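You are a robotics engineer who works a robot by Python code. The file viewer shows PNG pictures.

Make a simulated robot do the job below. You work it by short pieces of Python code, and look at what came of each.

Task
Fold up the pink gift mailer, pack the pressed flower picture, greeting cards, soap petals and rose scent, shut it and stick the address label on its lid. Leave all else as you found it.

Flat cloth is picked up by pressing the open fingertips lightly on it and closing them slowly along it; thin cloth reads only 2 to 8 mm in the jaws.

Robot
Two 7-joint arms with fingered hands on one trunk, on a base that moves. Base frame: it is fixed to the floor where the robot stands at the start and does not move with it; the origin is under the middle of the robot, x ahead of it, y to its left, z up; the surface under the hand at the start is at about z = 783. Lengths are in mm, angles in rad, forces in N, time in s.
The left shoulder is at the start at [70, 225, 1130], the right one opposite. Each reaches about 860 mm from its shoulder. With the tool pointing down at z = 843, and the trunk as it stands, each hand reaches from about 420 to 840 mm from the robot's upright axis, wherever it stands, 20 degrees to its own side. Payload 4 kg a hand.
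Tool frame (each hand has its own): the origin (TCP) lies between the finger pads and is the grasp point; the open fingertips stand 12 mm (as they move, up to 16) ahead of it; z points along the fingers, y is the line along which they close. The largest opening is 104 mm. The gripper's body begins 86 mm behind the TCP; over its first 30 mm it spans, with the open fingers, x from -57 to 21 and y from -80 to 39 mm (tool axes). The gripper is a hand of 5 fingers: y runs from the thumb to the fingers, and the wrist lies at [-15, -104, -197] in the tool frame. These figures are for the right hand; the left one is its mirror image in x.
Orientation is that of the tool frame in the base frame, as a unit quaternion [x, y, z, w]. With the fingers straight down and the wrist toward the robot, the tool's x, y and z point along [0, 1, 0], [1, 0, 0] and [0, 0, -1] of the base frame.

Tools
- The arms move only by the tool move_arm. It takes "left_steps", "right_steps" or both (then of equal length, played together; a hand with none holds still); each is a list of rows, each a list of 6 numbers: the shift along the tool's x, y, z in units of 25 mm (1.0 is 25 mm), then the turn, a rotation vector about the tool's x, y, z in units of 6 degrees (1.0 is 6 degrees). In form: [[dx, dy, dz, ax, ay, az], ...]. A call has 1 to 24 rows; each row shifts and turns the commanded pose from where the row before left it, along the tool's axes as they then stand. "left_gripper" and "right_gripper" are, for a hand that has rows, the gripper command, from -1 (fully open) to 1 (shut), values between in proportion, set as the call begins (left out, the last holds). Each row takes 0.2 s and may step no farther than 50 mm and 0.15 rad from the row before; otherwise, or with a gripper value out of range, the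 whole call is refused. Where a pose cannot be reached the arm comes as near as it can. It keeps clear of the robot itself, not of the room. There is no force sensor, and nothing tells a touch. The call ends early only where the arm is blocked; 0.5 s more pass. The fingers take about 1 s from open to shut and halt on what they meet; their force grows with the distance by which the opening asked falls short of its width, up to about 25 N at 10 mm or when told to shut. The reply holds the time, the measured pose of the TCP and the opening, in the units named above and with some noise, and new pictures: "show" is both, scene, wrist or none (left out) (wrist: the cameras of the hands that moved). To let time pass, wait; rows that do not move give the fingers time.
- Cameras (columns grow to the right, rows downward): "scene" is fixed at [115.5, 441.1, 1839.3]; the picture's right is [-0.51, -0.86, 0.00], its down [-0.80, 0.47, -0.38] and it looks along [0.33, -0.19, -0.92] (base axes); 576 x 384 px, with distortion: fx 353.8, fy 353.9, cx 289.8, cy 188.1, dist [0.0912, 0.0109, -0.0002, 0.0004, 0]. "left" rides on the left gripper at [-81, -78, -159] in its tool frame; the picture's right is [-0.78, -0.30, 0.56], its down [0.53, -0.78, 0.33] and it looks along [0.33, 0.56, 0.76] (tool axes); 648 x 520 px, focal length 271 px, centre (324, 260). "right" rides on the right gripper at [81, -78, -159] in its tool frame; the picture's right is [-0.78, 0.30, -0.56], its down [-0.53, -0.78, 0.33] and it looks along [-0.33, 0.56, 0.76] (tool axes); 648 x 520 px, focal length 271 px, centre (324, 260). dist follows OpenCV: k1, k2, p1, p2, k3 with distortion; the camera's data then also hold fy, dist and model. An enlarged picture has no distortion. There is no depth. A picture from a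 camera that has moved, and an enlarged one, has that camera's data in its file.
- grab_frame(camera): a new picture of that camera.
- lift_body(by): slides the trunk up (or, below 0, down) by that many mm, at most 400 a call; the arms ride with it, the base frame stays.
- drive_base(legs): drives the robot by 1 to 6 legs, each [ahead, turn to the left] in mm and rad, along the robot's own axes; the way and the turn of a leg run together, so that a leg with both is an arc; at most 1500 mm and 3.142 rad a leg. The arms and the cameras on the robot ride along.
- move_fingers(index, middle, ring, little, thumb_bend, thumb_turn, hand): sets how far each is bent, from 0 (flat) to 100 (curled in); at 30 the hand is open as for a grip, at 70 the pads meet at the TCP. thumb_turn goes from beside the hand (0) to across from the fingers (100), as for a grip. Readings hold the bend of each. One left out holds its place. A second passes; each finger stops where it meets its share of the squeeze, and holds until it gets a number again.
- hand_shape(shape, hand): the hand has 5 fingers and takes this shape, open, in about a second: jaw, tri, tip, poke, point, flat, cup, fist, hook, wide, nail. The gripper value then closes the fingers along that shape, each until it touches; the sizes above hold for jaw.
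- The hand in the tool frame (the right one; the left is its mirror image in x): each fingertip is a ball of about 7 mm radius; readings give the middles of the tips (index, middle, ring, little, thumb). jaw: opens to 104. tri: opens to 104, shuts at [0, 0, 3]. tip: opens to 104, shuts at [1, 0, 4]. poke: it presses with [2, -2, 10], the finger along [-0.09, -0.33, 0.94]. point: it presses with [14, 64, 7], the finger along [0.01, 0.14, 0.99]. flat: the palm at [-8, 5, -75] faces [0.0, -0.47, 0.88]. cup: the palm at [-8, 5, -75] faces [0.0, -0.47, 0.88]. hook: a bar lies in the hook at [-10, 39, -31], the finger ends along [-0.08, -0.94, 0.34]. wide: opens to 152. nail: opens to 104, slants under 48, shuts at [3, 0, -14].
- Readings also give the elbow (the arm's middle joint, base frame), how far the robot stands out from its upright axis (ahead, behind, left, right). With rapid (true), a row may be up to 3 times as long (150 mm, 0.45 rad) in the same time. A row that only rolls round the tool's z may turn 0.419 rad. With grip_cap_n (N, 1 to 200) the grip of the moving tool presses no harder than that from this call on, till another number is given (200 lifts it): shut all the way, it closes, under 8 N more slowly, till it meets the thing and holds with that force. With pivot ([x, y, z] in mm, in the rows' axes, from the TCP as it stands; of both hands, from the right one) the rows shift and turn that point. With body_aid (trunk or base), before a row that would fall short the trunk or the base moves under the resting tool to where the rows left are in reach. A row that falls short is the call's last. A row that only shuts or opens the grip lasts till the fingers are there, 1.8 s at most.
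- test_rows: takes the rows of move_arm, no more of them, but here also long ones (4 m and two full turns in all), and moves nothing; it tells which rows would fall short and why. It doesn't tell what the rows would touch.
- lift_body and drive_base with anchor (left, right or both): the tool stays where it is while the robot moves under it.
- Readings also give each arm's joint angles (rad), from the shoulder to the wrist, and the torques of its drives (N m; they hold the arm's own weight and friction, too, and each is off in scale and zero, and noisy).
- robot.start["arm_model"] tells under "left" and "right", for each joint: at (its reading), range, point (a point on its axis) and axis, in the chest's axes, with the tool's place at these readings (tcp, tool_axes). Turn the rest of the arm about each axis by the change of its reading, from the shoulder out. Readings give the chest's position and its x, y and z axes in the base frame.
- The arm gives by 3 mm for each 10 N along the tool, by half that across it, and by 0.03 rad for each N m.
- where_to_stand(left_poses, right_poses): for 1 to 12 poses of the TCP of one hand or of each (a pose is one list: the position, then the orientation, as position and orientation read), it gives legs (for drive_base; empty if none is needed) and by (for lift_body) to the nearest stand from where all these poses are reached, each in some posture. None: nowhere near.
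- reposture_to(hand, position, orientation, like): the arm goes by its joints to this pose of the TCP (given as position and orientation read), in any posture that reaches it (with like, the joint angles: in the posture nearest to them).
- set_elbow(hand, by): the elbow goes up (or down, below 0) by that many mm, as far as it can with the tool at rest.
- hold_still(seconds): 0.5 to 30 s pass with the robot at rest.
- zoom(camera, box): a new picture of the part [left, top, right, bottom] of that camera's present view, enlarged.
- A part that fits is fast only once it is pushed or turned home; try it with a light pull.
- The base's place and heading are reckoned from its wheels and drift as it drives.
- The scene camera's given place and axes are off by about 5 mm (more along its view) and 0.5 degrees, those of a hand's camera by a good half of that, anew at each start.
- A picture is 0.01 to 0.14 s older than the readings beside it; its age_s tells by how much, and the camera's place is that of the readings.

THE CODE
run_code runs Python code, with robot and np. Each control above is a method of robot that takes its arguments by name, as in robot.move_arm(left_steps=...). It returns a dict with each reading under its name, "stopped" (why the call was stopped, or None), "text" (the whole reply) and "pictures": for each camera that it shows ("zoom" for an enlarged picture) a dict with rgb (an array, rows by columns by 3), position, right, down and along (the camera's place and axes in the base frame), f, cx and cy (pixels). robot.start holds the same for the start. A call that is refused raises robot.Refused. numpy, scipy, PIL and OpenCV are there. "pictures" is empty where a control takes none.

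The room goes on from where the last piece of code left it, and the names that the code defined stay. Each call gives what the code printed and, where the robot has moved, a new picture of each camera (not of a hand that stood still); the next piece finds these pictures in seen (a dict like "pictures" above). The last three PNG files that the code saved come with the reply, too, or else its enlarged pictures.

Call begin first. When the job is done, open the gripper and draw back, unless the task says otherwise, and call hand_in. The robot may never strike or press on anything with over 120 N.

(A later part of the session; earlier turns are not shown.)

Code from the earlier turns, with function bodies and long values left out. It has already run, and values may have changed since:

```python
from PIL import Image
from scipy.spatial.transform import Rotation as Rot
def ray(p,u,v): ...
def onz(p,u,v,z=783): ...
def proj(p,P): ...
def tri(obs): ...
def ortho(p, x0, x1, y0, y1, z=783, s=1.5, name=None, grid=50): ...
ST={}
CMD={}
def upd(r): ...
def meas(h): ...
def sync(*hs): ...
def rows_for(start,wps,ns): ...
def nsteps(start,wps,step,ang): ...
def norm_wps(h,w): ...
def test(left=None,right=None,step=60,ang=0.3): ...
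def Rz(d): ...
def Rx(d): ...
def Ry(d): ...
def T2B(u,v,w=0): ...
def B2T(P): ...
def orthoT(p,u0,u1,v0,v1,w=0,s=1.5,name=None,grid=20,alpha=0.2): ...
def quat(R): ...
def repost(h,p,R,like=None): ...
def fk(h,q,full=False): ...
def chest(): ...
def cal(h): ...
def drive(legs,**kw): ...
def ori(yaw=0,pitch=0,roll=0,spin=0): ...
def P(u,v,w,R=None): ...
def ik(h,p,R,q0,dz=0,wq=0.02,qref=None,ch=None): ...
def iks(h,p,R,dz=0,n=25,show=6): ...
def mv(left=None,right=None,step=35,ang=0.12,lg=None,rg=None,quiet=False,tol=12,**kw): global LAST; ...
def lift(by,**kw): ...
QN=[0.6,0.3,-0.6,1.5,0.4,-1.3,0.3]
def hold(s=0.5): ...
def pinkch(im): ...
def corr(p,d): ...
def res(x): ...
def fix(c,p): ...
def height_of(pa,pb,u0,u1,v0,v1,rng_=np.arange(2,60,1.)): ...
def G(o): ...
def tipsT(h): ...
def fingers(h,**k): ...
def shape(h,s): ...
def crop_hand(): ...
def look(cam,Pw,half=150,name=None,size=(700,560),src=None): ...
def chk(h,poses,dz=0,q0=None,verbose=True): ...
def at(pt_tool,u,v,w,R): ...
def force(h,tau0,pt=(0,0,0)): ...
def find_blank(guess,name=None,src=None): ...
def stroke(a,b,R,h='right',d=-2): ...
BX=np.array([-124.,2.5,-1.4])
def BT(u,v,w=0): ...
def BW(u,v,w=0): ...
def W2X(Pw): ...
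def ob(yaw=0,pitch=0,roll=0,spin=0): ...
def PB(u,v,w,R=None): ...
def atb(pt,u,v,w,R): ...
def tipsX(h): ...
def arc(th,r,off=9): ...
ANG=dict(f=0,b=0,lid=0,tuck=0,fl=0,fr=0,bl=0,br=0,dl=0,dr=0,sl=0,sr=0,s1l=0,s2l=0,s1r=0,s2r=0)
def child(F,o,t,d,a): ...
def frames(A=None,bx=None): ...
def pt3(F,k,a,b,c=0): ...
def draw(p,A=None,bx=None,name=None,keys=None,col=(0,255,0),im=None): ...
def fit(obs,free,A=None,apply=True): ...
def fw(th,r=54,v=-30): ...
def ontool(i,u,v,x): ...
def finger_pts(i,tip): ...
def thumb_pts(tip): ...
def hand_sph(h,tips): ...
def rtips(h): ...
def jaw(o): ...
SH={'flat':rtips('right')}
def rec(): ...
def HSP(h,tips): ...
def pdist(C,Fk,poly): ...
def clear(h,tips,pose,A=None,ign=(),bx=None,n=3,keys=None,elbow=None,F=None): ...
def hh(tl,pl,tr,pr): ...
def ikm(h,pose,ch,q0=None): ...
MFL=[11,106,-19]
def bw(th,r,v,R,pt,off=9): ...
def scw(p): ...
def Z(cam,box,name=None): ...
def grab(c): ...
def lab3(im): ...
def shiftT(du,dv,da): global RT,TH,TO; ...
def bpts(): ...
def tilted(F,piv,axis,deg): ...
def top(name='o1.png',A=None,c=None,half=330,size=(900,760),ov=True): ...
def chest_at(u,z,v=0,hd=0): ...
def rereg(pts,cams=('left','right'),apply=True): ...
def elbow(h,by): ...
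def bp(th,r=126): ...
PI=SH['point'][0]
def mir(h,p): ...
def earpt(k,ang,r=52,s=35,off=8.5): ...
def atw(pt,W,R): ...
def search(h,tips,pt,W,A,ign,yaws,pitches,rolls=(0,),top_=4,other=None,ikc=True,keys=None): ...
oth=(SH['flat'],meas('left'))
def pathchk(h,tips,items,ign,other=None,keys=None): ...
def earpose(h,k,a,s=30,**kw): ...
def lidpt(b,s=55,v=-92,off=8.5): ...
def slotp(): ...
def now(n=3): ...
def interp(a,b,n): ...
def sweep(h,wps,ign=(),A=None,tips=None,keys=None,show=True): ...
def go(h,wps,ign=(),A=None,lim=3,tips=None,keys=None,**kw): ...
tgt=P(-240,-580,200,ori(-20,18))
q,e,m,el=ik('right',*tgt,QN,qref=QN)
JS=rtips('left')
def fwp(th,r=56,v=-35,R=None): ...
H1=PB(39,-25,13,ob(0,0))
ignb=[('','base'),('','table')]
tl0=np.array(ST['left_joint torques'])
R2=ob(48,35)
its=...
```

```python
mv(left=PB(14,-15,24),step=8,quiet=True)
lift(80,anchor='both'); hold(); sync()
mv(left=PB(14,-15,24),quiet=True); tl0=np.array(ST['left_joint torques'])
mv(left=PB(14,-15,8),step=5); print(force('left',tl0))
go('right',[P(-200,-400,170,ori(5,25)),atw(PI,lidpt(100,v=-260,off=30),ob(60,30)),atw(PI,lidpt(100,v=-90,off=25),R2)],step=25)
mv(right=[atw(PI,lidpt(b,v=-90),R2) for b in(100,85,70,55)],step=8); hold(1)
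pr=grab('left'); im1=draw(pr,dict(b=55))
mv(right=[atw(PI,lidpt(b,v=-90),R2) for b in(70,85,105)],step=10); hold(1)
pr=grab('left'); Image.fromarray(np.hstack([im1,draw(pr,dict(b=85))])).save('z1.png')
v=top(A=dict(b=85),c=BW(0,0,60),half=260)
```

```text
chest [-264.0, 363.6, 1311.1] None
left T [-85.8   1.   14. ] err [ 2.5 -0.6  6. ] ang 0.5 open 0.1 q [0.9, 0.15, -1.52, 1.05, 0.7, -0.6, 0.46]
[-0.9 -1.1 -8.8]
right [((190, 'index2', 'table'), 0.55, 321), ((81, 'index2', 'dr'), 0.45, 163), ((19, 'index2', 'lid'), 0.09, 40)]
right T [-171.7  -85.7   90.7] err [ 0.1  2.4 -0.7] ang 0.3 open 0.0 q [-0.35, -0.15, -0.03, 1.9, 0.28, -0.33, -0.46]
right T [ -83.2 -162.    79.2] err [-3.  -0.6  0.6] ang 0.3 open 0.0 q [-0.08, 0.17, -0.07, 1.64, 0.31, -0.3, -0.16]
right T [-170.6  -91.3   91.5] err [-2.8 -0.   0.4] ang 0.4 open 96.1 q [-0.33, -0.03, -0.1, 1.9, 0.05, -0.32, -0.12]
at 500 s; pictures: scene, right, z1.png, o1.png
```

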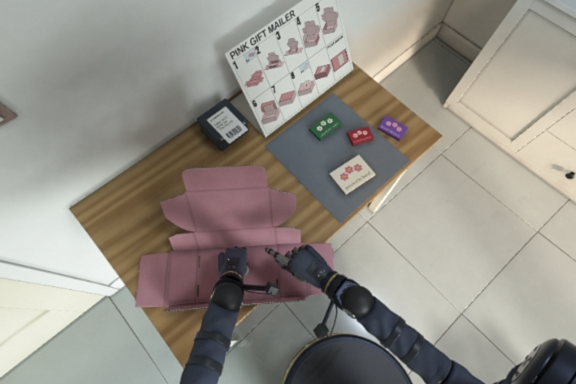

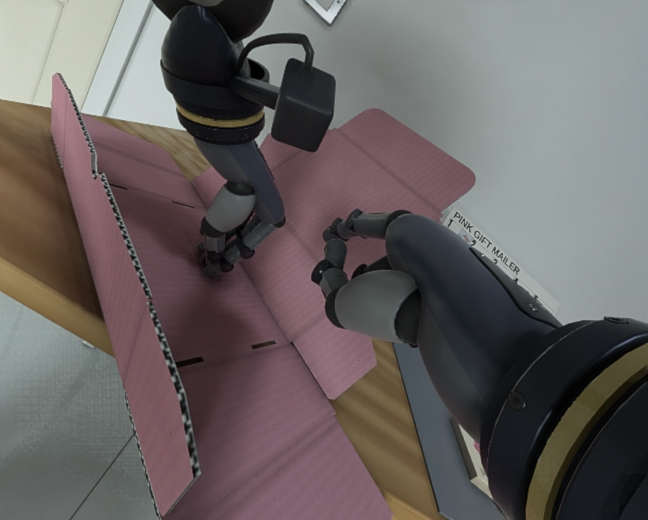

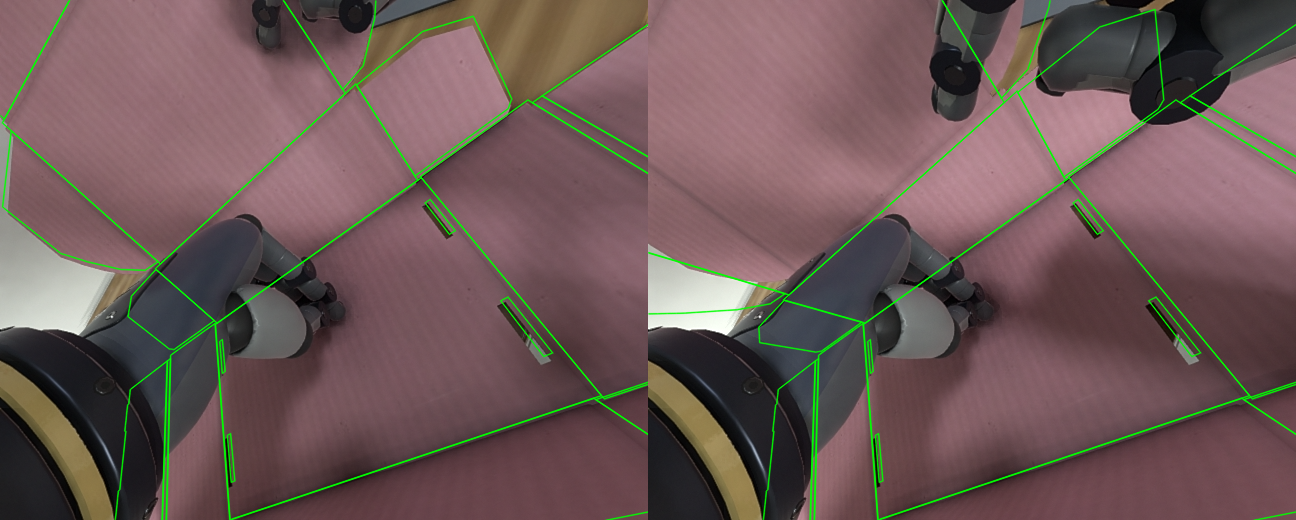

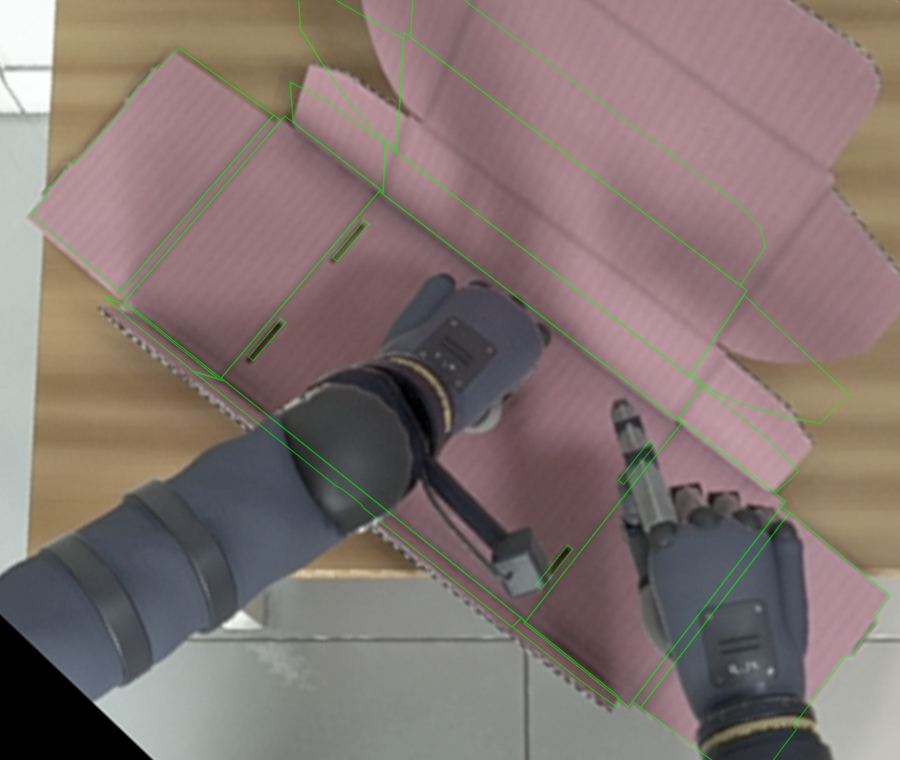

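```python
fit([(v,348,243,'base',40.5,112),(v,265,343,'base',-40.5,112),(v,889,597,'s2r',76.5,71),(v,177,47,'s2l',76.5,71),(v,29,215,'s2l',76.5,-71),(v,832,175,'lid',150,-107),(v,309,67,'bl',73,62),(v,813,441,'br',73,62),(v,614,709,'fr',73,60.5),(v,99,311,'fl',73,60.5)],['U','V','Y','b','f'],dict(b=65))
res_=[]
for yaw in(-60,-45,-30,-15):
  for pt in(-20,-12,-4):
    for uu in(-20,-5,10):
        po=atb(MFL,uu,0,6,ob(yaw,pt))
        c=min(clear('left',SH['flat'],po,dict(b=b),keys=['f','fl','fr','b','bl','lid','dl','dr','tuck'],ign=[('','table')],n=1)[0] for b in(120,136))
        res_.append((c,yaw,pt,uu,po))
res_.sort(key=lambda r:-r[0][0])
for r in res_[:8]: print(r[:4],round(ikm('left',r[4],chest())[0],2))
R3=ob(97,30)
pathchk('right',SH['point'],[(atw(PI,lidpt(b,s=45,v=-90,off=-8.5),R3),{'b':b}) for b in(60,80,100,120,136)],[('index2','lid')],(SH['flat'],res_[0][4]))
```

```text
{'U': -90.8, 'V': 23.0, 'Y': -38.2, 'b': 63.4, 'f': 76.5} res [-0.7 -0.4 -0.5 -1.   0.3 -3.  -3.3  3.6 -1.9  3.2  1.1  3.2  1.1 -6.2  4.8  0.8 -0.6  3.9 -1.1 -5.3]
((-6, 'thumb1', 'f'), -45, -4, -5) 0.56
((-6, 'thumb2', 'f'), -15, -12, -20) 0.74
((-9, 'palm', 'f'), -30, -4, -5) 0.7
((-10, 'palm', 'f'), -15, -4, -5) 0.76
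((-10, 'thumb0', 'f'), -15, -4, 10) 0.71
((-11, 'wring', 'dl'), -60, -4, -20) 0.57
((-12, 'palm', 'f'), -30, -4, -20) 0.74
((-14, 'palm', 'f'), -45, -4, -20) 0.61
{'b': 60} ik 0.0 0.9 [(-14, 'palm', 'dr'), (-6, 'index1', 'lid')] (185, 'middle2', 'index2')
{'b': 80} ik 0.0 1.18 [(-1, 'thumb2', 'dr'), (0, 'index1', 'lid')] (168, 'middle2', 'index2')
{'b': 100} ik 0.0 1.11 [(0, 'thumb2', 'dr'), (4, 'index1', 'lid')] (148, 'middle2', 'index2')
{'b': 120} ik 0.0 1.0 [(0, 'thumb1', 'dr'), (7, 'index1', 'lid')] (123, 'index2', 'index2')
{'b': 136} ik 0.0 0.98 [(-1, 'thumb1', 'dr'), (10, 'index1', 'lid')] (101, 'index2', 'index2')
at 500 s; pictures: none, as the robot has not moved
```

```python
Fs=[frames(dict(b=b)) for b in(118,134)]
cands=[]
TK=SH['flat'].copy(); TK[4]=[16,30,-23]
for nm,tips,pt in(('shut',JS,mir('left',JS[0])),('point',SH['point'],mir('left',PI)),('flat',SH['flat'],MFL)):
  for yaw in(-75,-60,-45,-30):
    for pc_ in((-10,0,10,20) if nm=='flat' else (0,15,30,45)):
      for uu in(-35,-20,-5,10):
        for vv in(30,85):
          po=atb(pt,uu,vv,8,ob(yaw,pc_))
          c=min(clear('left',tips,po,F=F,keys=['f','fl','b','bl','lid','dl','tuck','sl'],ign=[('index2','table'),('middle2','table'),('ring2','table'),('thumb2','table')],n=1)[0] for F in Fs)
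          cands.append((c,nm,yaw,pc_,uu,vv,po))
cands.sort(key=lambda r:-r[0][0])
for r in cands[:16]: print(r[:6],round(ikm('left',r[6],chest())[0],2),round(ikm('left',r[6],(chest()[0]-[0,0,100],chest()[1]))[0],2))
```

```text
((4, 'thumb0', 'fl'), 'flat', -75, 20, 10, 30) -142.46 -92.96
((4, 'little2', 'sl'), 'flat', -75, 20, 10, 85) -186.07 -132.16
((0, 'little0', 'bl'), 'flat', -75, 0, -5, 85) -111.48 -58.3
((-1, 'palm', 'dl'), 'point', -60, 15, -20, 85) -77.98 -28.93
((-1, 'thumb0', 'fl'), 'point', -45, 15, -5, 85) -41.5 0.49
((-1, 'index0', 'fl'), 'flat', -60, -10, -35, 85) -2.73 0.45
((-2, 'palm', 'f'), 'flat', -60, -10, -35, 30) 0.51 0.47
((-4, 'palm', 'dl'), 'point', -75, 15, -35, 85) -119.13 -72.27
((-4, 'thumb1', 'table'), 'point', -75, 30, -35, 30) -131.15 -74.49
((-4, 'little0', 'dl'), 'point', -45, 15, -5, 30) -8.67 0.52
((-4, 'thumb0', 'fl'), 'flat', -75, 0, -35, 85) -82.36 -33.42
((-4, 'thumb0', 'fl'), 'flat', -60, 0, 10, 85) -66.54 -12.63
((-5, 'thumb0', 'fl'), 'flat', -75, -10, -35, 85) -49.91 0.09
((-5, 'palm', 'fl'), 'flat', -75, 10, -35, 85) -111.23 -66.14
((-5, 'thumb0', 'fl'), 'flat', -75, 10, -5, 30) -98.49 -49.91
((-5, 'thumb0', 'fl'), 'flat', -75, 10, -5, 85) -146.23 -87.22
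at 500 s; pictures: none, as the robot has not moved
```

```python
mv(left=PB(14,-15,12),step=3,quiet=True); print(force('left',tl0))
piv=BT(19,-17)[:2]; BX0=BX.copy()
def rotbx(d): 
    c=piv+Rz(d)[:2,:2]@(BX0[:2]-piv); return np.array([c[0],c[1],BX0[2]+d])
def edgepose(d,off=8,w=1):
    bx=rotbx(d); e=Rz(bx[2])@[-72.5-off,-245,0]; return at(PI,e[0]+bx[0],e[1]+bx[1],w,ori(bx[2]+50,12))
for d in(0,10,20,30,33): print(d,B2T(edgepose(d)[0]+edgepose(d)[1]@PI),round(ikm('right',edgepose(d),chest())[0],2),clear('right',SH['point'],edgepose(d),bx=rotbx(d),ign=[('index2','s2r')],n=2))
sweep('right',[atb(PI,20,-260,150,ob(55,25)),edgepose(0,35,130),edgepose(0,25,1)])
```

```text
[-2.9  1.8 -1.4]
0 [-305.7 -119.6    1. ] 0.44 [(10, 'index1', 's2r'), (35, 'index2', 's1r')]
10 [-281.9 -155.9    1. ] 0.55 [(10, 'index1', 's2r'), (35, 'index2', 's1r')]
20 [-252.3 -187.5    1. ] 0.72 [(10, 'index1', 's2r'), (35, 'index2', 's1r')]
30 [-217.5 -213.5    1. ] 0.91 [(10, 'index1', 's2r'), (17, 'index2', 'table')]
33 [-206.3 -220.     1. ] 0.98 [(6, 'index2', 'table'), (10, 'index1', 's2r')]
right [((74, 'thumb0', 'fr'), 0.29, 57), ((83, 'index2', 'fr'), 0.05, 126), ((16, 'index2', 's2r'), 0.12, 134)]
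at 501 s; pictures: scene
```

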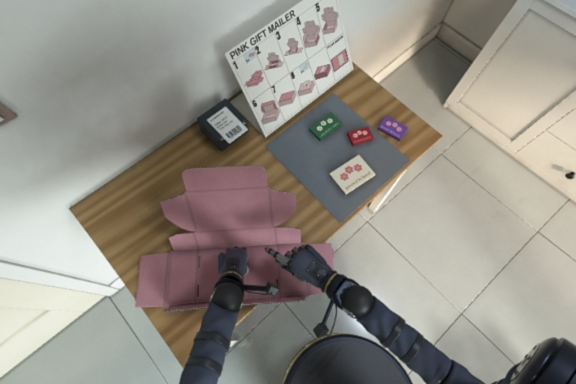

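```python
mv(left=PB(14,-15,11),step=3,quiet=True)
go('right',[atb(PI,20,-260,130,ob(55,22)),edgepose(0,30,100),edgepose(0,22,-1)],step=25)
mv(right=[edgepose(d,w=-1) for d in(0,5,10,15)],step=8)
v=top(c=T2B(-100,10,50),half=330,ov=False,size=(700,600))
```

```text
right [((74, 'thumb0', 'fr'), 0.32, 59), ((62, 'index2', 'fr'), 0.16, 135), ((14, 'index2', 's2r'), 0.23, 145)]
right T [-375.7 -137.4  -16. ] err [-1.6 -0.7 -1.4] ang 0.2 open 96.1 q [-0.76, 0.19, -0.15, 2.0, -0.09, -0.37, 0.15]
right T [-318.4 -211.4  -13.7] err [-1.8  0.7  0.9] ang 0.4 open 96.1 q [-0.52, 0.76, -0.31, 1.87, 0.32, -0.26, 0.19]
at 509 s; pictures: scene, right, o1.png
```

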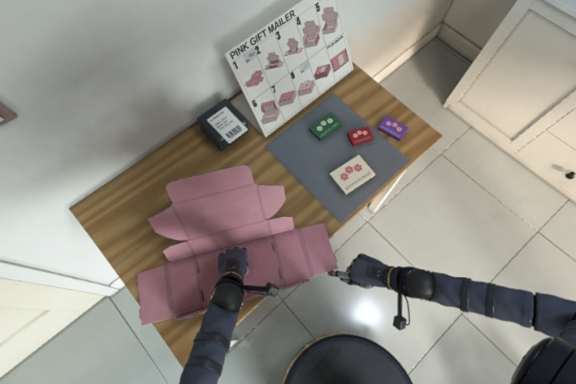

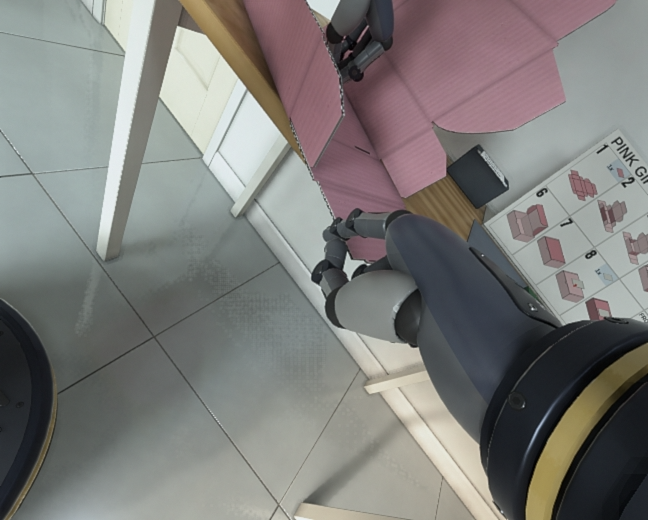

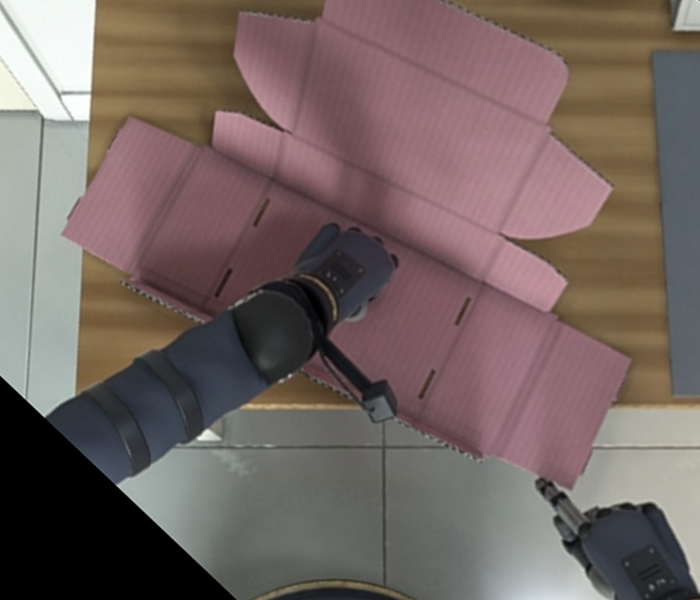

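```python
mv(right=[edgepose(d,w=-1) for d in(20,25,30,33.5)],step=8)
mv(right=[edgepose(33.5,30,-1),edgepose(33.5,40,60)],step=12,quiet=True)
BX[:]=rotbx(33.5)
v=top(c=T2B(-80,10,50),half=330)
```

```text
right T [-239.6 -275.6  -14.7] err [-1.6 -1.3 -0.1] ang 0.2 open 0.0 q [0.56, 1.16, -1.55, 1.51, 0.48, 0.22, 0.48]
at 514 s; pictures: scene, right, o1.png
```

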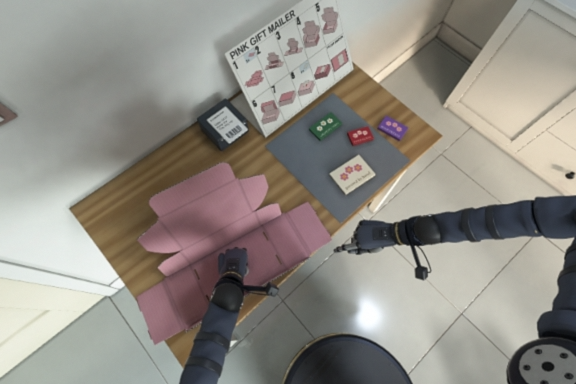

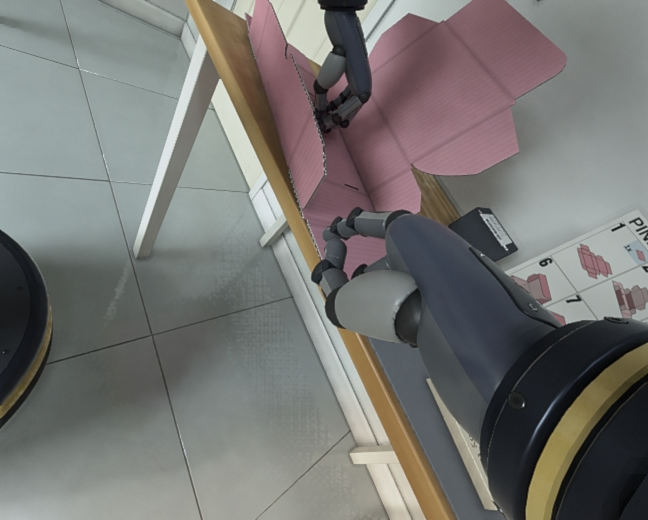

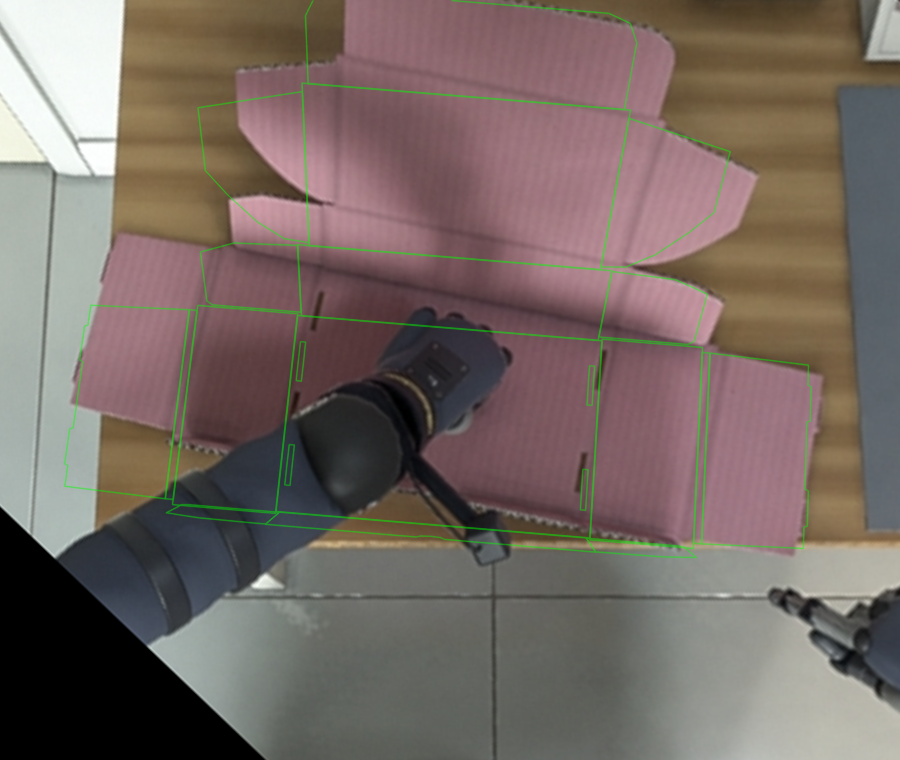

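```python
fit([(v,318,311,'base',40.5,112),(v,600,372,'base',40.5,-112),(v,581,473,'base',-40.5,-112),(v,823,377,'s2r',76.5,71),(v,794,553,'s2r',76.5,-71),(v,119,234,'s2l',76.5,71),(v,72,403,'s2l',76.5,-71),(v,757,175,'dr',70.5,122),(v,237,72,'dl',70.5,122),(v,168,441,'fl',73,60.5)],['U','V','Y','b','f'])
mv(left=(CMD['left'][0]+[0,0,30],None),step=10,quiet=True)
go('left',[PB(-10,20,140),PB(-120,230,200,ob(-50,10))],step=25,quiet=True)
go('right',[P(-230,-360,170,ori(45,20))],quiet=True)
drive([[70,0]]); lift(-80); hold(); sync(); now()
shape('left','flat'); hold(0.5)
HL=atb(MFL,-2,50,6,ob(-77,14))
print(ikm('left',HL,chest())[0])
R3=ob(97,30)
pathchk('right',SH['point'],[(atw(PI,lidpt(b,s=45,v=-90,off=-8.5),ob(np.interp(b,[60,100],[100,97]),np.interp(b,[60,100],[48,32]))),{'b':b}) for b in(58,80,100,120,136)],[('index2','lid')],(SH['flat'],HL))
```

```text
{'U': -77.6, 'V': 10.5, 'Y': -11.8, 'b': 70.6, 'f': 77.2} res [ 0.   0.8  1.4 -2.2  1.1 -1.4 -2.  -1.3 -0.8  3.3  0.2 -1.4 -0.1  3.   5.   0.7 -3.7 -1.7 -1.4 -0.3]
left [((49, 'middle2', 'base'), 0.64, 237), ((84, 'index2', 'f'), 0.77, 298)]
right [((73, 'index2', 'fr'), 0.7, 493)]
base [-195.5, 384.5, 0.265] stopped None T [-588.1   38.1    2.8] hd 2.2
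chest [-195.8, 382.5, 1230.7] None
left [(78, 'index2', 'fl'), (108, 'index2', 's2l'), (110, 'index2', 'table')]
right [(105, 'index2', 'table'), (110, 'index2', 's2r'), (154, 'index2', 's1r')]
0.6535351012078905
{'b': 58} ik 67.7 0.42 [(-3, 'index0', 'dr'), (-2, 'index1', 'lid')] (207, 'ring2', 'index2')
{'b': 80} ik 0.0 0.5 [(0, 'index1', 'lid'), (1, 'thumb2', 'dr')] (195, 'ring2', 'index2')
{'b': 100} ik 0.0 0.89 [(0, 'thumb2', 'dr'), (4, 'index1', 'lid')] (179, 'middle2', 'index2')
{'b': 120} ik 0.0 0.88 [(-1, 'thumb1', 'dr'), (7, 'index1', 'lid')] (162, 'middle2', 'index2')
{'b': 136} ik 0.0 0.88 [(-2, 'thumb1', 'dr'), (9, 'index1', 'lid')] (150, 'middle2', 'index2')
at 525 s; pictures: scene, right, left
```

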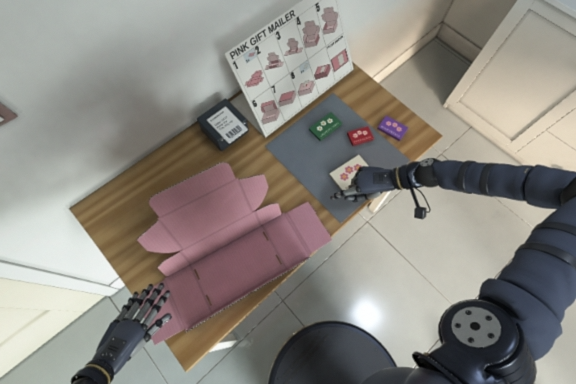

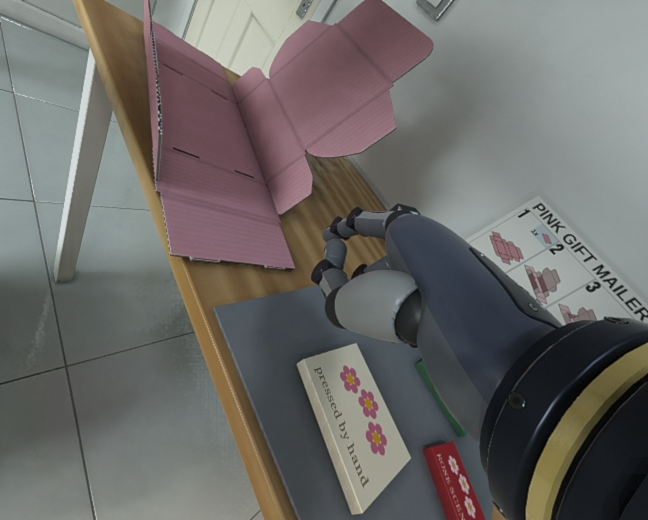

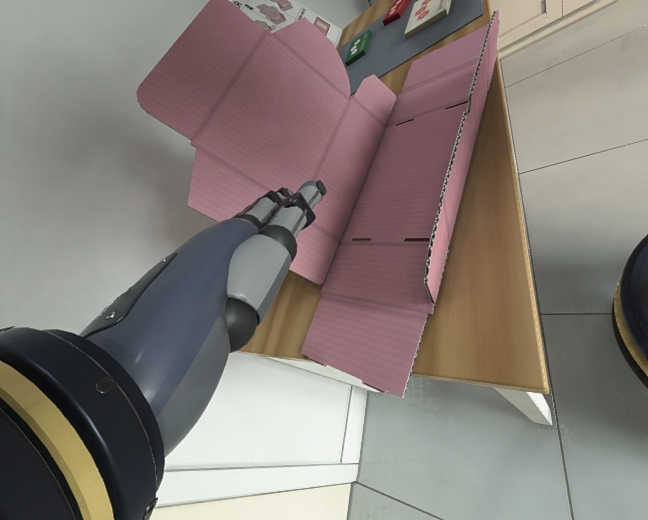

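```python
lift(-40); hold(); sync()
def lp(b,off=-8.5,v=-90): return atw(PI,lidpt(b,s=45,v=v,off=off),ob(np.interp(b,[66,100],[92,97]),np.interp(b,[66,100],[45,32])))
RH=ob(-77,14)
go('left',[atb(MFL,-2,90,120,RH),atb(MFL,-2,50,25,RH)],ign=ignb+[('','sl')],lim=0,step=20); hold(); sync('left'); tl0=np.array(ST['left_joint torques'])
mv(left=atb(MFL,-2,50,-4,RH),step=5); print(force('left',tl0,MFL))
go('right',[lp(70,-22,-250),lp(70,-22)],step=20)
def backpush(to):
    mv(right=[lp(b) for b in list(range(80,to,12))+[to]],step=8); hold(1); print(tipsX('right')[0],tipsX('left')[:3,2])
    pr=grab('right'); im1=draw(pr,dict(b=to))
    mv(right=[lp(b) for b in(110,95,80)]+[lp(72,-15)],step=8,quiet=True); hold(1)
    pr=grab('right'); Image.fromarray(np.hstack([im1,draw(pr,dict(b=85))])).save('z1.png')
    return top(A=dict(b=85),c=BW(20,0,60),half=260)
v=backpush(122)
```

```text
chest [-195.6, 382.8, 1192.7] None
left [((57, 'thumb1', 'fl'), 0.8, 400), ((2, 'thumb0', 'fl'), 0.81, 360)]
left T [-81.6 159.1 -16.6] err [0.8 1.2 2.5] ang 0.4 open 0.1 q [0.89, 0.67, -1.3, 1.33, 2.02, -0.91, -1.39]
left T [-82.6 157.9 -45. ] err [-0.2  0.   3.1] ang 2.0 open 0.1 q [0.84, 0.64, -1.29, 1.24, 2.08, -0.9, -1.52]
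[  1.1  -3.4 -10. ]
right [((68, 'index2', 'table'), -25.96, 331), ((10, 'index0', 'dr'), -22.88, 209)]
STOPPED None [('right', array([  -3.5, -315.1,   65.8]), array([  46.9, -152.9,   65.7]), [1.04, 0.66, -1.46, 0.16, -0.16, 1.75, 1.08])]
Traceback (most recent call last):
  File "code91", line 7, in <module>
    go('right',[lp(70,-22,-250),lp(70,-22)],step=20)
    ~~^^^^^^^^^^^^^^^^^^^^^^^^^^^^^^^^^^^^^^^^^^^^^^
  File "code77", line 18, in go
    return mv(**{h:wps},**kw)
  File "code14", line 20, in mv
    print('STOPPED',r['stopped'],[ (h,B2T(meas(h)[0]),B2T(CMD[h][0]),np.round(ST[h+'_joint angles'],2).tolist()) for h in W]); sync(*W.keys()); raise RuntimeError('stopped')
                                                                                                                                                ^^^^^^^^^^^^^^^^^^^^^^^^^^^^^
RuntimeError: stopped
at 534 s; pictures: scene, right, left
```

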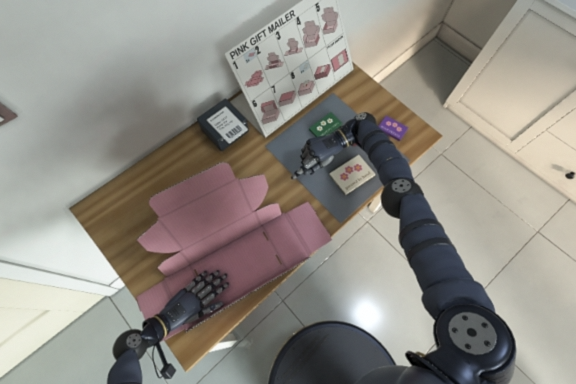

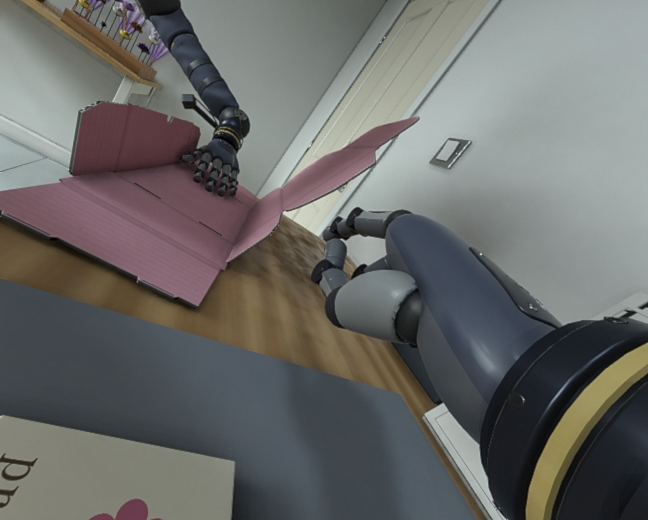

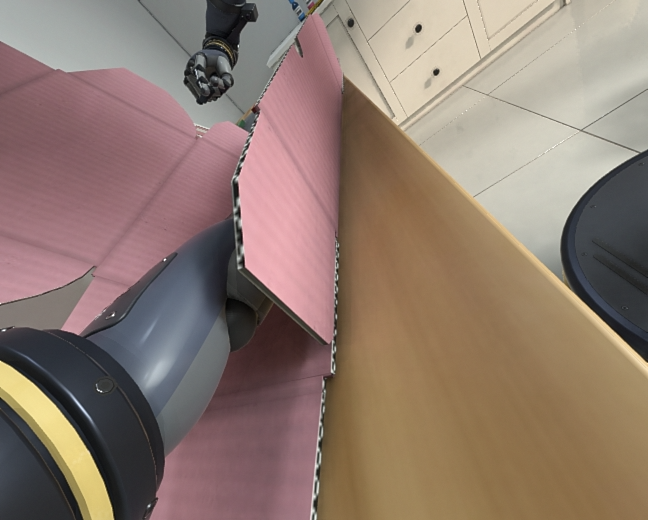

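```python
def sweep(h,wps,ign=(),A=None,tips=None,keys=None,show=True):
    wps=norm_wps(h,wps); cur=CMD[h]; q=np.array(ST[h+'_joint angles']); F=frames(A); tips=rtips(h) if tips is None else tips
    o='left' if h=='right' else 'right'; worst=999; out=[]
    for w in wps:
        n=max(1,int(np.linalg.norm(w[0]-cur[0])/18),int(Rot.from_matrix(cur[1].T@w[1]).magnitude()/0.1)); cs=[];ms=[];hs=[]
        for po in interp(cur,w,n):
            q,e,m,el=ik(h,*po,q,qref=q); ms.append(m if e<2 else -e); cs.append(clear(h,tips,po,ign=ign,F=F,n=1,elbow=el if e<2 else None,keys=keys)[0])
            hs.append(hh(tips,po,rtips(o),CMD[o]) if h=='left' else hh(rtips(o),CMD[o],tips,po))
        out.append((min(cs),round(float(min(ms)),2),min(hs)[0])); cur=w; worst=min(worst,min(cs)[0],min(hs)[0],999 if min(ms)>-4 else -999)
    if show: print(h,out)
    return worst
def lp(b,off=-8.5,v=None):
    vv=np.interp(b,[75,100],[-138,-100]) if v is None else v
    return atw(PI,lidpt(b,s=55,v=vv,off=off),ob(np.interp(b,[72,100],[76,97]),np.interp(b,[72,100],[35,32])))
pathchk('right',SH['point'],[(lp(b),{'b':b}) for b in(70,80,90,100,122,136)],[('index2','lid'),('index2','dr')],(SH['flat'],HL))
sweep('right',[lp(70,-22,-240),lp(70,-22)])
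```

```text
{'b': 70} ik 0.0 1.08 [(-8, 'index1', 'dr'), (34, 'index1', 'lid')] (243, 'ring2', 'index2')
{'b': 80} ik 0.0 1.04 [(-10, 'index0', 'dr'), (27, 'index1', 'lid')] (230, 'middle2', 'index2')
{'b': 90} ik 0.0 1.01 [(-6, 'thumb2', 'dr'), (13, 'index1', 'lid')] (211, 'middle2', 'index2')
{'b': 100} ik 0.0 0.97 [(0, 'thumb2', 'dr'), (4, 'index1', 'lid')] (192, 'middle2', 'index2')
{'b': 122} ik 0.0 0.97 [(-1, 'thumb1', 'dr'), (8, 'index1', 'lid')] (173, 'middle2', 'index2')
{'b': 136} ik 0.0 0.97 [(-2, 'thumb1', 'dr'), (10, 'index1', 'lid')] (162, 'middle2', 'index2')
right [((60, 'index2', 'dr'), 0.67, 330), ((-3, 'index0', 'dr'), 0.99, 250)]
at 534 s; pictures: none, as the robot has not moved
```

```python
go('right',[lp(70,-30,-240),lp(70,-30)],step=20,lim=0)
def backpush(to):
    mv(right=[lp(b) for b in list(range(70,to,10))+[to]],step=8); hold(1); print(tipsX('right')[0],tipsX('left')[:3,2])
    pr=grab('right'); im1=draw(pr,dict(b=to))
    mv(right=[lp(b) for b in(110,100,90,80)]+[lp(72,-25)],step=8,quiet=True); hold(1)
    pr=grab('right'); Image.fromarray(np.hstack([im1,draw(pr,dict(b=85))])).save('z1.png')
    return top(A=dict(b=85),c=BW(20,0,60),half=260)
v=backpush(122)
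```

```text
right [((63, 'index2', 'dr'), 0.65, 333), ((5, 'index0', 'dr'), 0.95, 253)]
right T [  30.8 -207.2   79.1] err [-0.8  0.1 -0.4] ang 0.4 open 96.0 q [1.06, 0.96, -1.5, 1.13, -0.15, 0.84, 1.25]
right T [ -75.8 -142.3   83.7] err [ 0.1  1.8 -1.1] ang 0.4 open 96.0 q [1.11, 1.03, -1.59, 1.45, -0.33, 0.9, 1.29]
[ 12.7 -98.4 118.5] [8.5 7.  9.6]
at 548 s; pictures: scene, right, left, z1.png, o1.png
```

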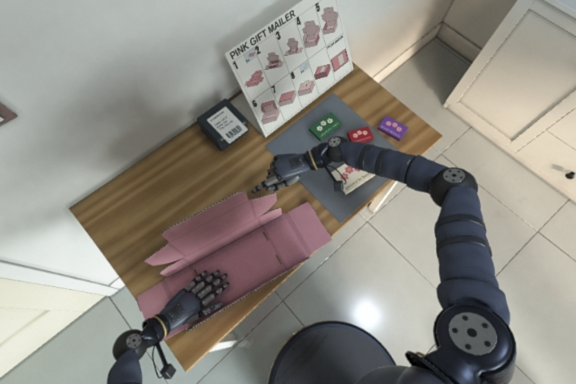

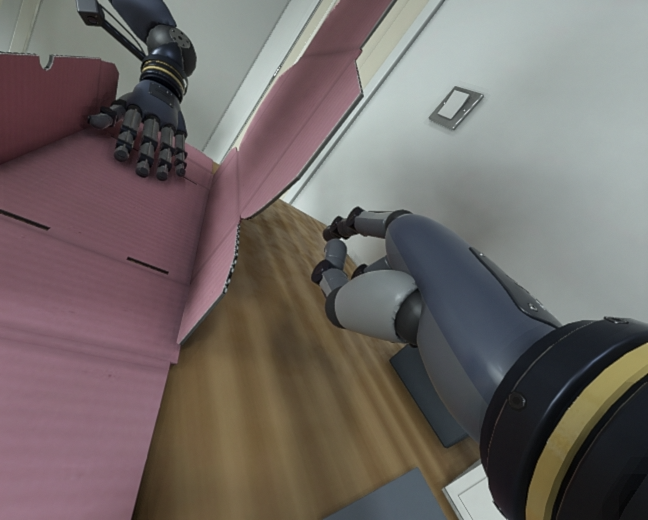

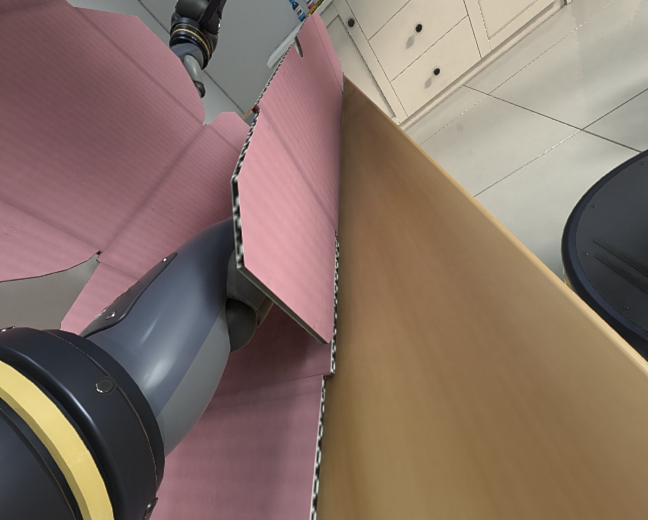

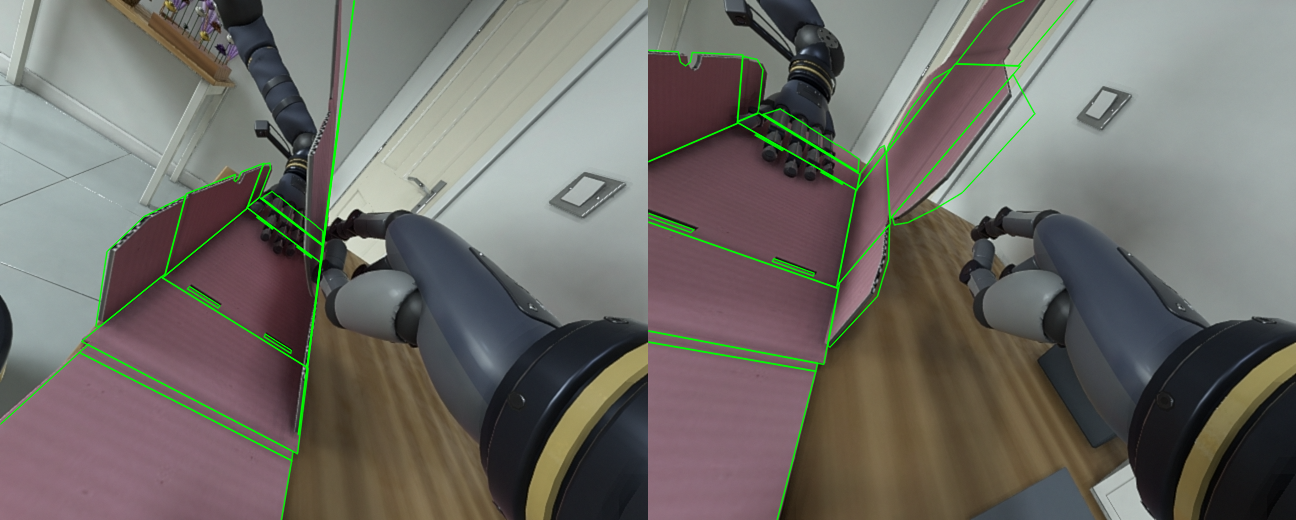

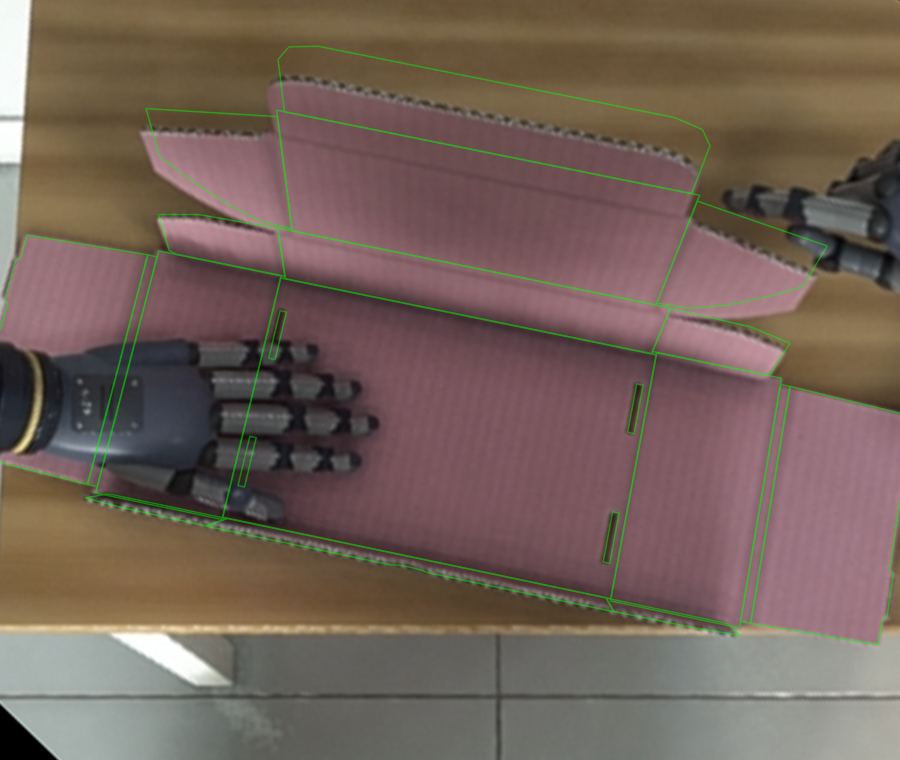

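```python
ANG.update(b=88,f=77,dr=4)
go('right',[lp(72,-25,-260)],step=20,quiet=True)
mv(left=atb(MFL,-2,50,25,RH),step=10,quiet=True)
go('left',[atb(MFL,-2,70,110,RH),atb(MFL,-40,90,150,ob(-40,5))],lim=0,step=20,quiet=True)
shape('left','jaw'); mv(left=(None,None),lg=1,quiet=True); hold(1); sync('left')
go('left',[PB(-20,0,130,ob(0,0)),PB(20,-25,30),PB(35,-25,20)],lim=0,step=20); hold(); sync('left'); tl0=np.array(ST['left_joint torques'])
mv(left=PB(36,-25,8),step=5); print(force('left',tl0),tipsX('left')); now()
oth=(JS,CMD['left'])
for y,pt in[(30,35),(40,40)]:
    pathchk('right',SH['point'],[(fwp(t,v=-50,R=ob(y,pt)),{'f':t}) for t in(70,105,135)],[('index2','f')],oth)
pathchk('right',SH['point'],[(earpose('right','br',a),{'br':a}) for a in(0,45,90,135)],[('index2','br'),('index1','br')],oth)
```

```text
right [((50, 'thumb2', 'dr'), 0.87, 266)]
left [((7, 'thumb0', 'fl'), 0.82, 345), ((49, 'little2', 'dl'), 0.26, 356)]
left [((33, 'index2', 'f'), 0.26, 278), ((9, 'little2', 'b'), 0.5, 227), ((-6, 'little2', 'b'), 0.56, 223)]
Traceback (most recent call last):
  File "code94", line 7, in <module>
    go('left',[PB(-20,0,130,ob(0,0)),PB(20,-25,30),PB(35,-25,20)],lim=0,step=20); hold(); sync('left'); tl0=np.array(ST['left_joint torques'])
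    ~~^^^^^^^^^^^^^^^^^^^^^^^^^^^^^^^^^^^^^^^^^^^^^^^^^^^^^^^^^^^^^^^^^^^^^^^^^^
  File "code77", line 17, in go
    if sweep(h,wps,ign,A,tips,keys)<lim: raise RuntimeError('too close, not moved')
                                         ^^^^^^^^^^^^^^^^^^^^^^^^^^^^^^^^^^^^^^^^^^
RuntimeError: too close, not moved
at 560 s; pictures: scene, right, left
```

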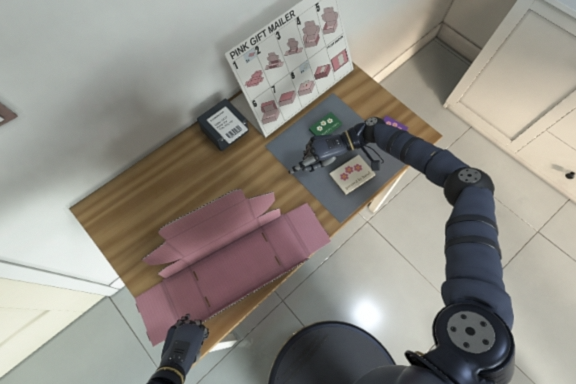

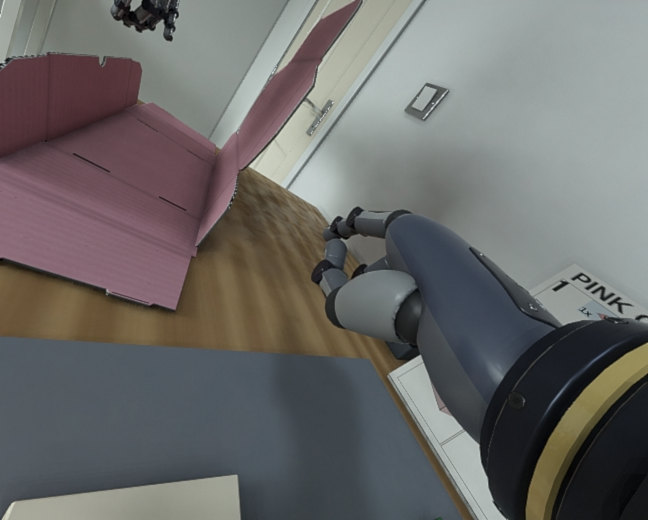

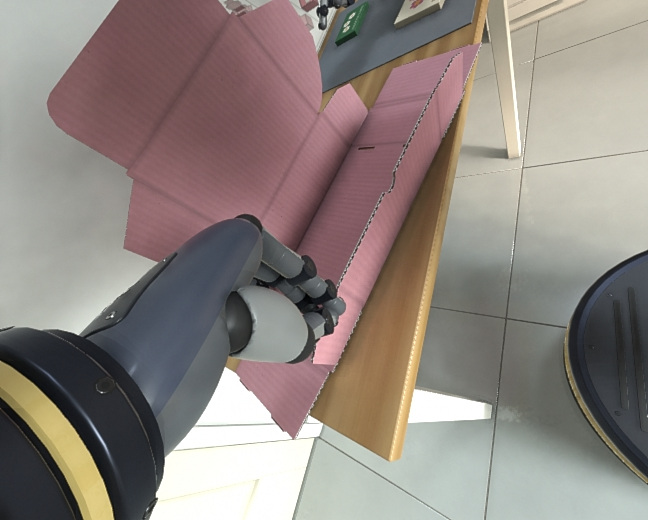

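```python
hold(1.5); print(rtips('left'),ST['left_bend'])
if rtips('left')[3,1]>20:
    mv(left=(None,None),lg=G(30),quiet=True); hold(1); mv(left=(None,None),lg=1,quiet=True); hold(1.5); print(rtips('left'))
go('left',[PB(-20,0,130,ob(0,0)),PB(20,-25,30),PB(35,-25,20)],lim=0,step=20); hold(); sync('left'); tl0=np.array(ST['left_joint torques'])
mv(left=PB(36,-25,8),step=5); print(force('left',tl0)); now()
oth=(JS,CMD['left'])
for y,pt in[(30,35),(40,40)]:
    pathchk('right',SH['point'],[(fwp(t,v=-50,R=ob(y,pt)),{'f':t}) for t in(70,105,135)],[('index2','f')],oth)
pathchk('right',SH['point'],[(earpose('right','br',a),{'br':a}) for a in(0,45,90,135)],[('index2','br'),('index1','br')],oth)
```

```text
[[  7.5   2.8   4.1]
 [-10.5   2.    3.5]
 [-26.8   3.2  -0.5]
 [-42.9  40.6 -11.7]
 [ -0.4  -0.1   0.4]] [70.0, 71.0, 71.0, 45.0, 74.0, 100.0]
[[  8.4  -1.3   1. ]
 [-10.6  -2.3   0.3]
 [-27.9   4.    0.3]
 [-42.6   5.8 -12.3]
 [ -0.4  16.9  -5.6]]
left [((36, 'index2', 'f'), 0.26, 275), ((18, 'middle0', 'lid'), 0.5, 227), ((3, 'middle0', 'lid'), 0.56, 223)]
left T [-51.6 -22.6  19.4] err [-3.2 -1.6 -0.6] ang 0.1 open 0.0 q [1.01, 0.16, -1.48, 1.51, 0.43, -1.26, 1.2]
left T [-44.9 -22.2  10.4] err [ 2.5 -0.9  2.4] ang 0.1 open 0.0 q [1.0, 0.16, -1.48, 1.48, 0.42, -1.23, 1.19]
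[ 3.4 -4.  -8.7]
left [(-1, 'middle0', 'b'), (-1, 'middle0', 'lid'), (1, 'ring2', 'base')]
right [(97, 'index2', 'dr'), (99, 'index2', 'br'), (101, 'thumb1', 'table')]
{'f': 70} ik 0.0 0.28 [(5, 'index1', 'f'), (26, 'little0', 'fr')] (92, 'wring', 'index2')
{'f': 105} ik 0.0 0.29 [(12, 'index1', 'f'), (31, 'ring0', 'fr')] (62, 'thumb0', 'index2')
{'f': 135} ik 0.0 0.36 [(14, 'index1', 'f'), (23, 'ring0', 'fr')] (37, 'thumb0', 'index2')
{'f': 70} ik 0.0 0.35 [(5, 'index1', 'f'), (14, 'little0', 'fr')] (92, 'wring', 'index2')
{'f': 105} ik 0.0 0.37 [(11, 'index1', 'f'), (18, 'ring0', 'fr')] (62, 'thumb0', 'index2')
{'f': 135} ik 0.0 0.45 [(11, 'ring0', 'f'), (11, 'ring0', 'fr')] (37, 'thumb0', 'index2')
{'br': 0} ik 0.0 0.74 [(5, 'index0', 'br'), (23, 'index2', 'sr')] (124, 'index0', 'index2')
{'br': 45} ik 0.0 0.91 [(18, 'index0', 'br'), (23, 'index2', 'sr')] (111, 'index0', 'index2')
{'br': 90} ik 0.0 0.89 [(23, 'index2', 'sr'), (24, 'index2', 'base')] (79, 'index1', 'index2')
{'br': 135} ik 0.0 0.78 [(19, 'little0', 'dr'), (22, 'index0', 'br')] (39, 'index1', 'index2')
at 572 s; pictures: scene, left
```

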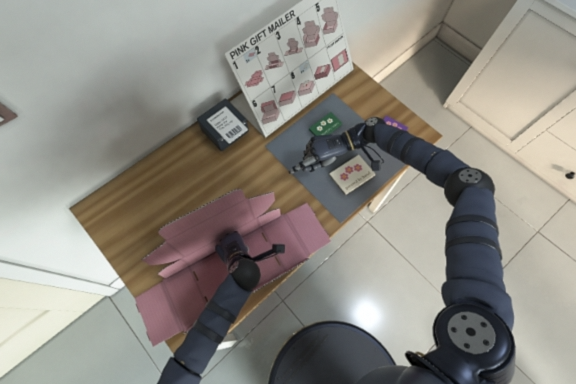

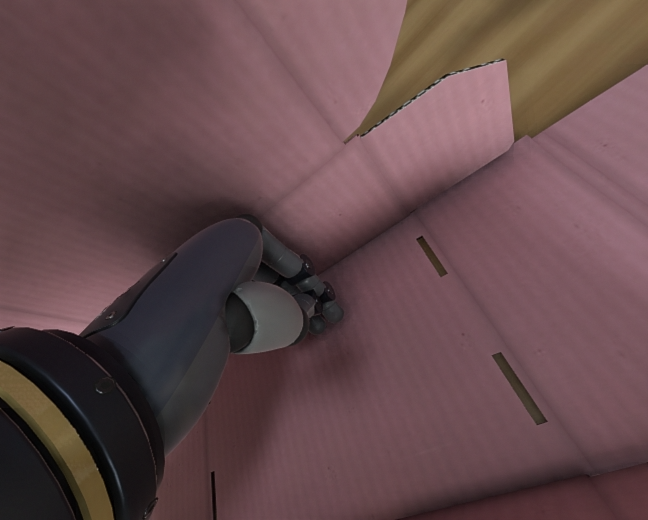

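```python
mv(left=PB(36,-25,6),step=5,quiet=True)
def earpose(h,k,a,s=28,r=54,off=8.5):
    sg=1 if h=='right' else -1
    y=np.interp(a,[0,60,133],[100,88,68]) if k[0]=='b' else np.interp(a,[0,60,133],[50,62,80])
    return atw(mir(h,PI),earpt(k,a,s=s,r=r,off=off),ob(sg*y,20))
go('right',[atb(PI,110,-250,60,ob(95,22)),earpose('right','br',0,off=24)],step=20)
tr0=np.array(ST['right_joint torques'])
for a in(0,15,30,45):
    mv(right=earpose('right','br',a),step=6,quiet=True); print(a,tipsX('right')[0],force('right',tr0,PI))
draw(grab('left'),dict(br=45),name='z1.png')
```

```text
right [((54, 'index2', 'table'), 0.59, 204), ((15, 'index2', 'br'), 0.62, 129)]
right T [   0.7 -234.8    6.5] err [1.5 0.7 0.3] ang 0.2 open 95.9 q [1.12, 0.71, -1.61, 0.66, -0.46, 1.3, 1.16]
0 [  85.4 -169.5   27.1] [-1.8 -0.5 -0.1]
15 [  72.1 -168.9   28.7] [-2.9  0.   0.3]
30 [  57.3 -166.3   27.5] [-5.2 -0.6  0.6]
45 [  44.4 -160.3   28.5] [-4.7 -1.1  0.2]
at 580 s; pictures: scene, right, z1.png
```

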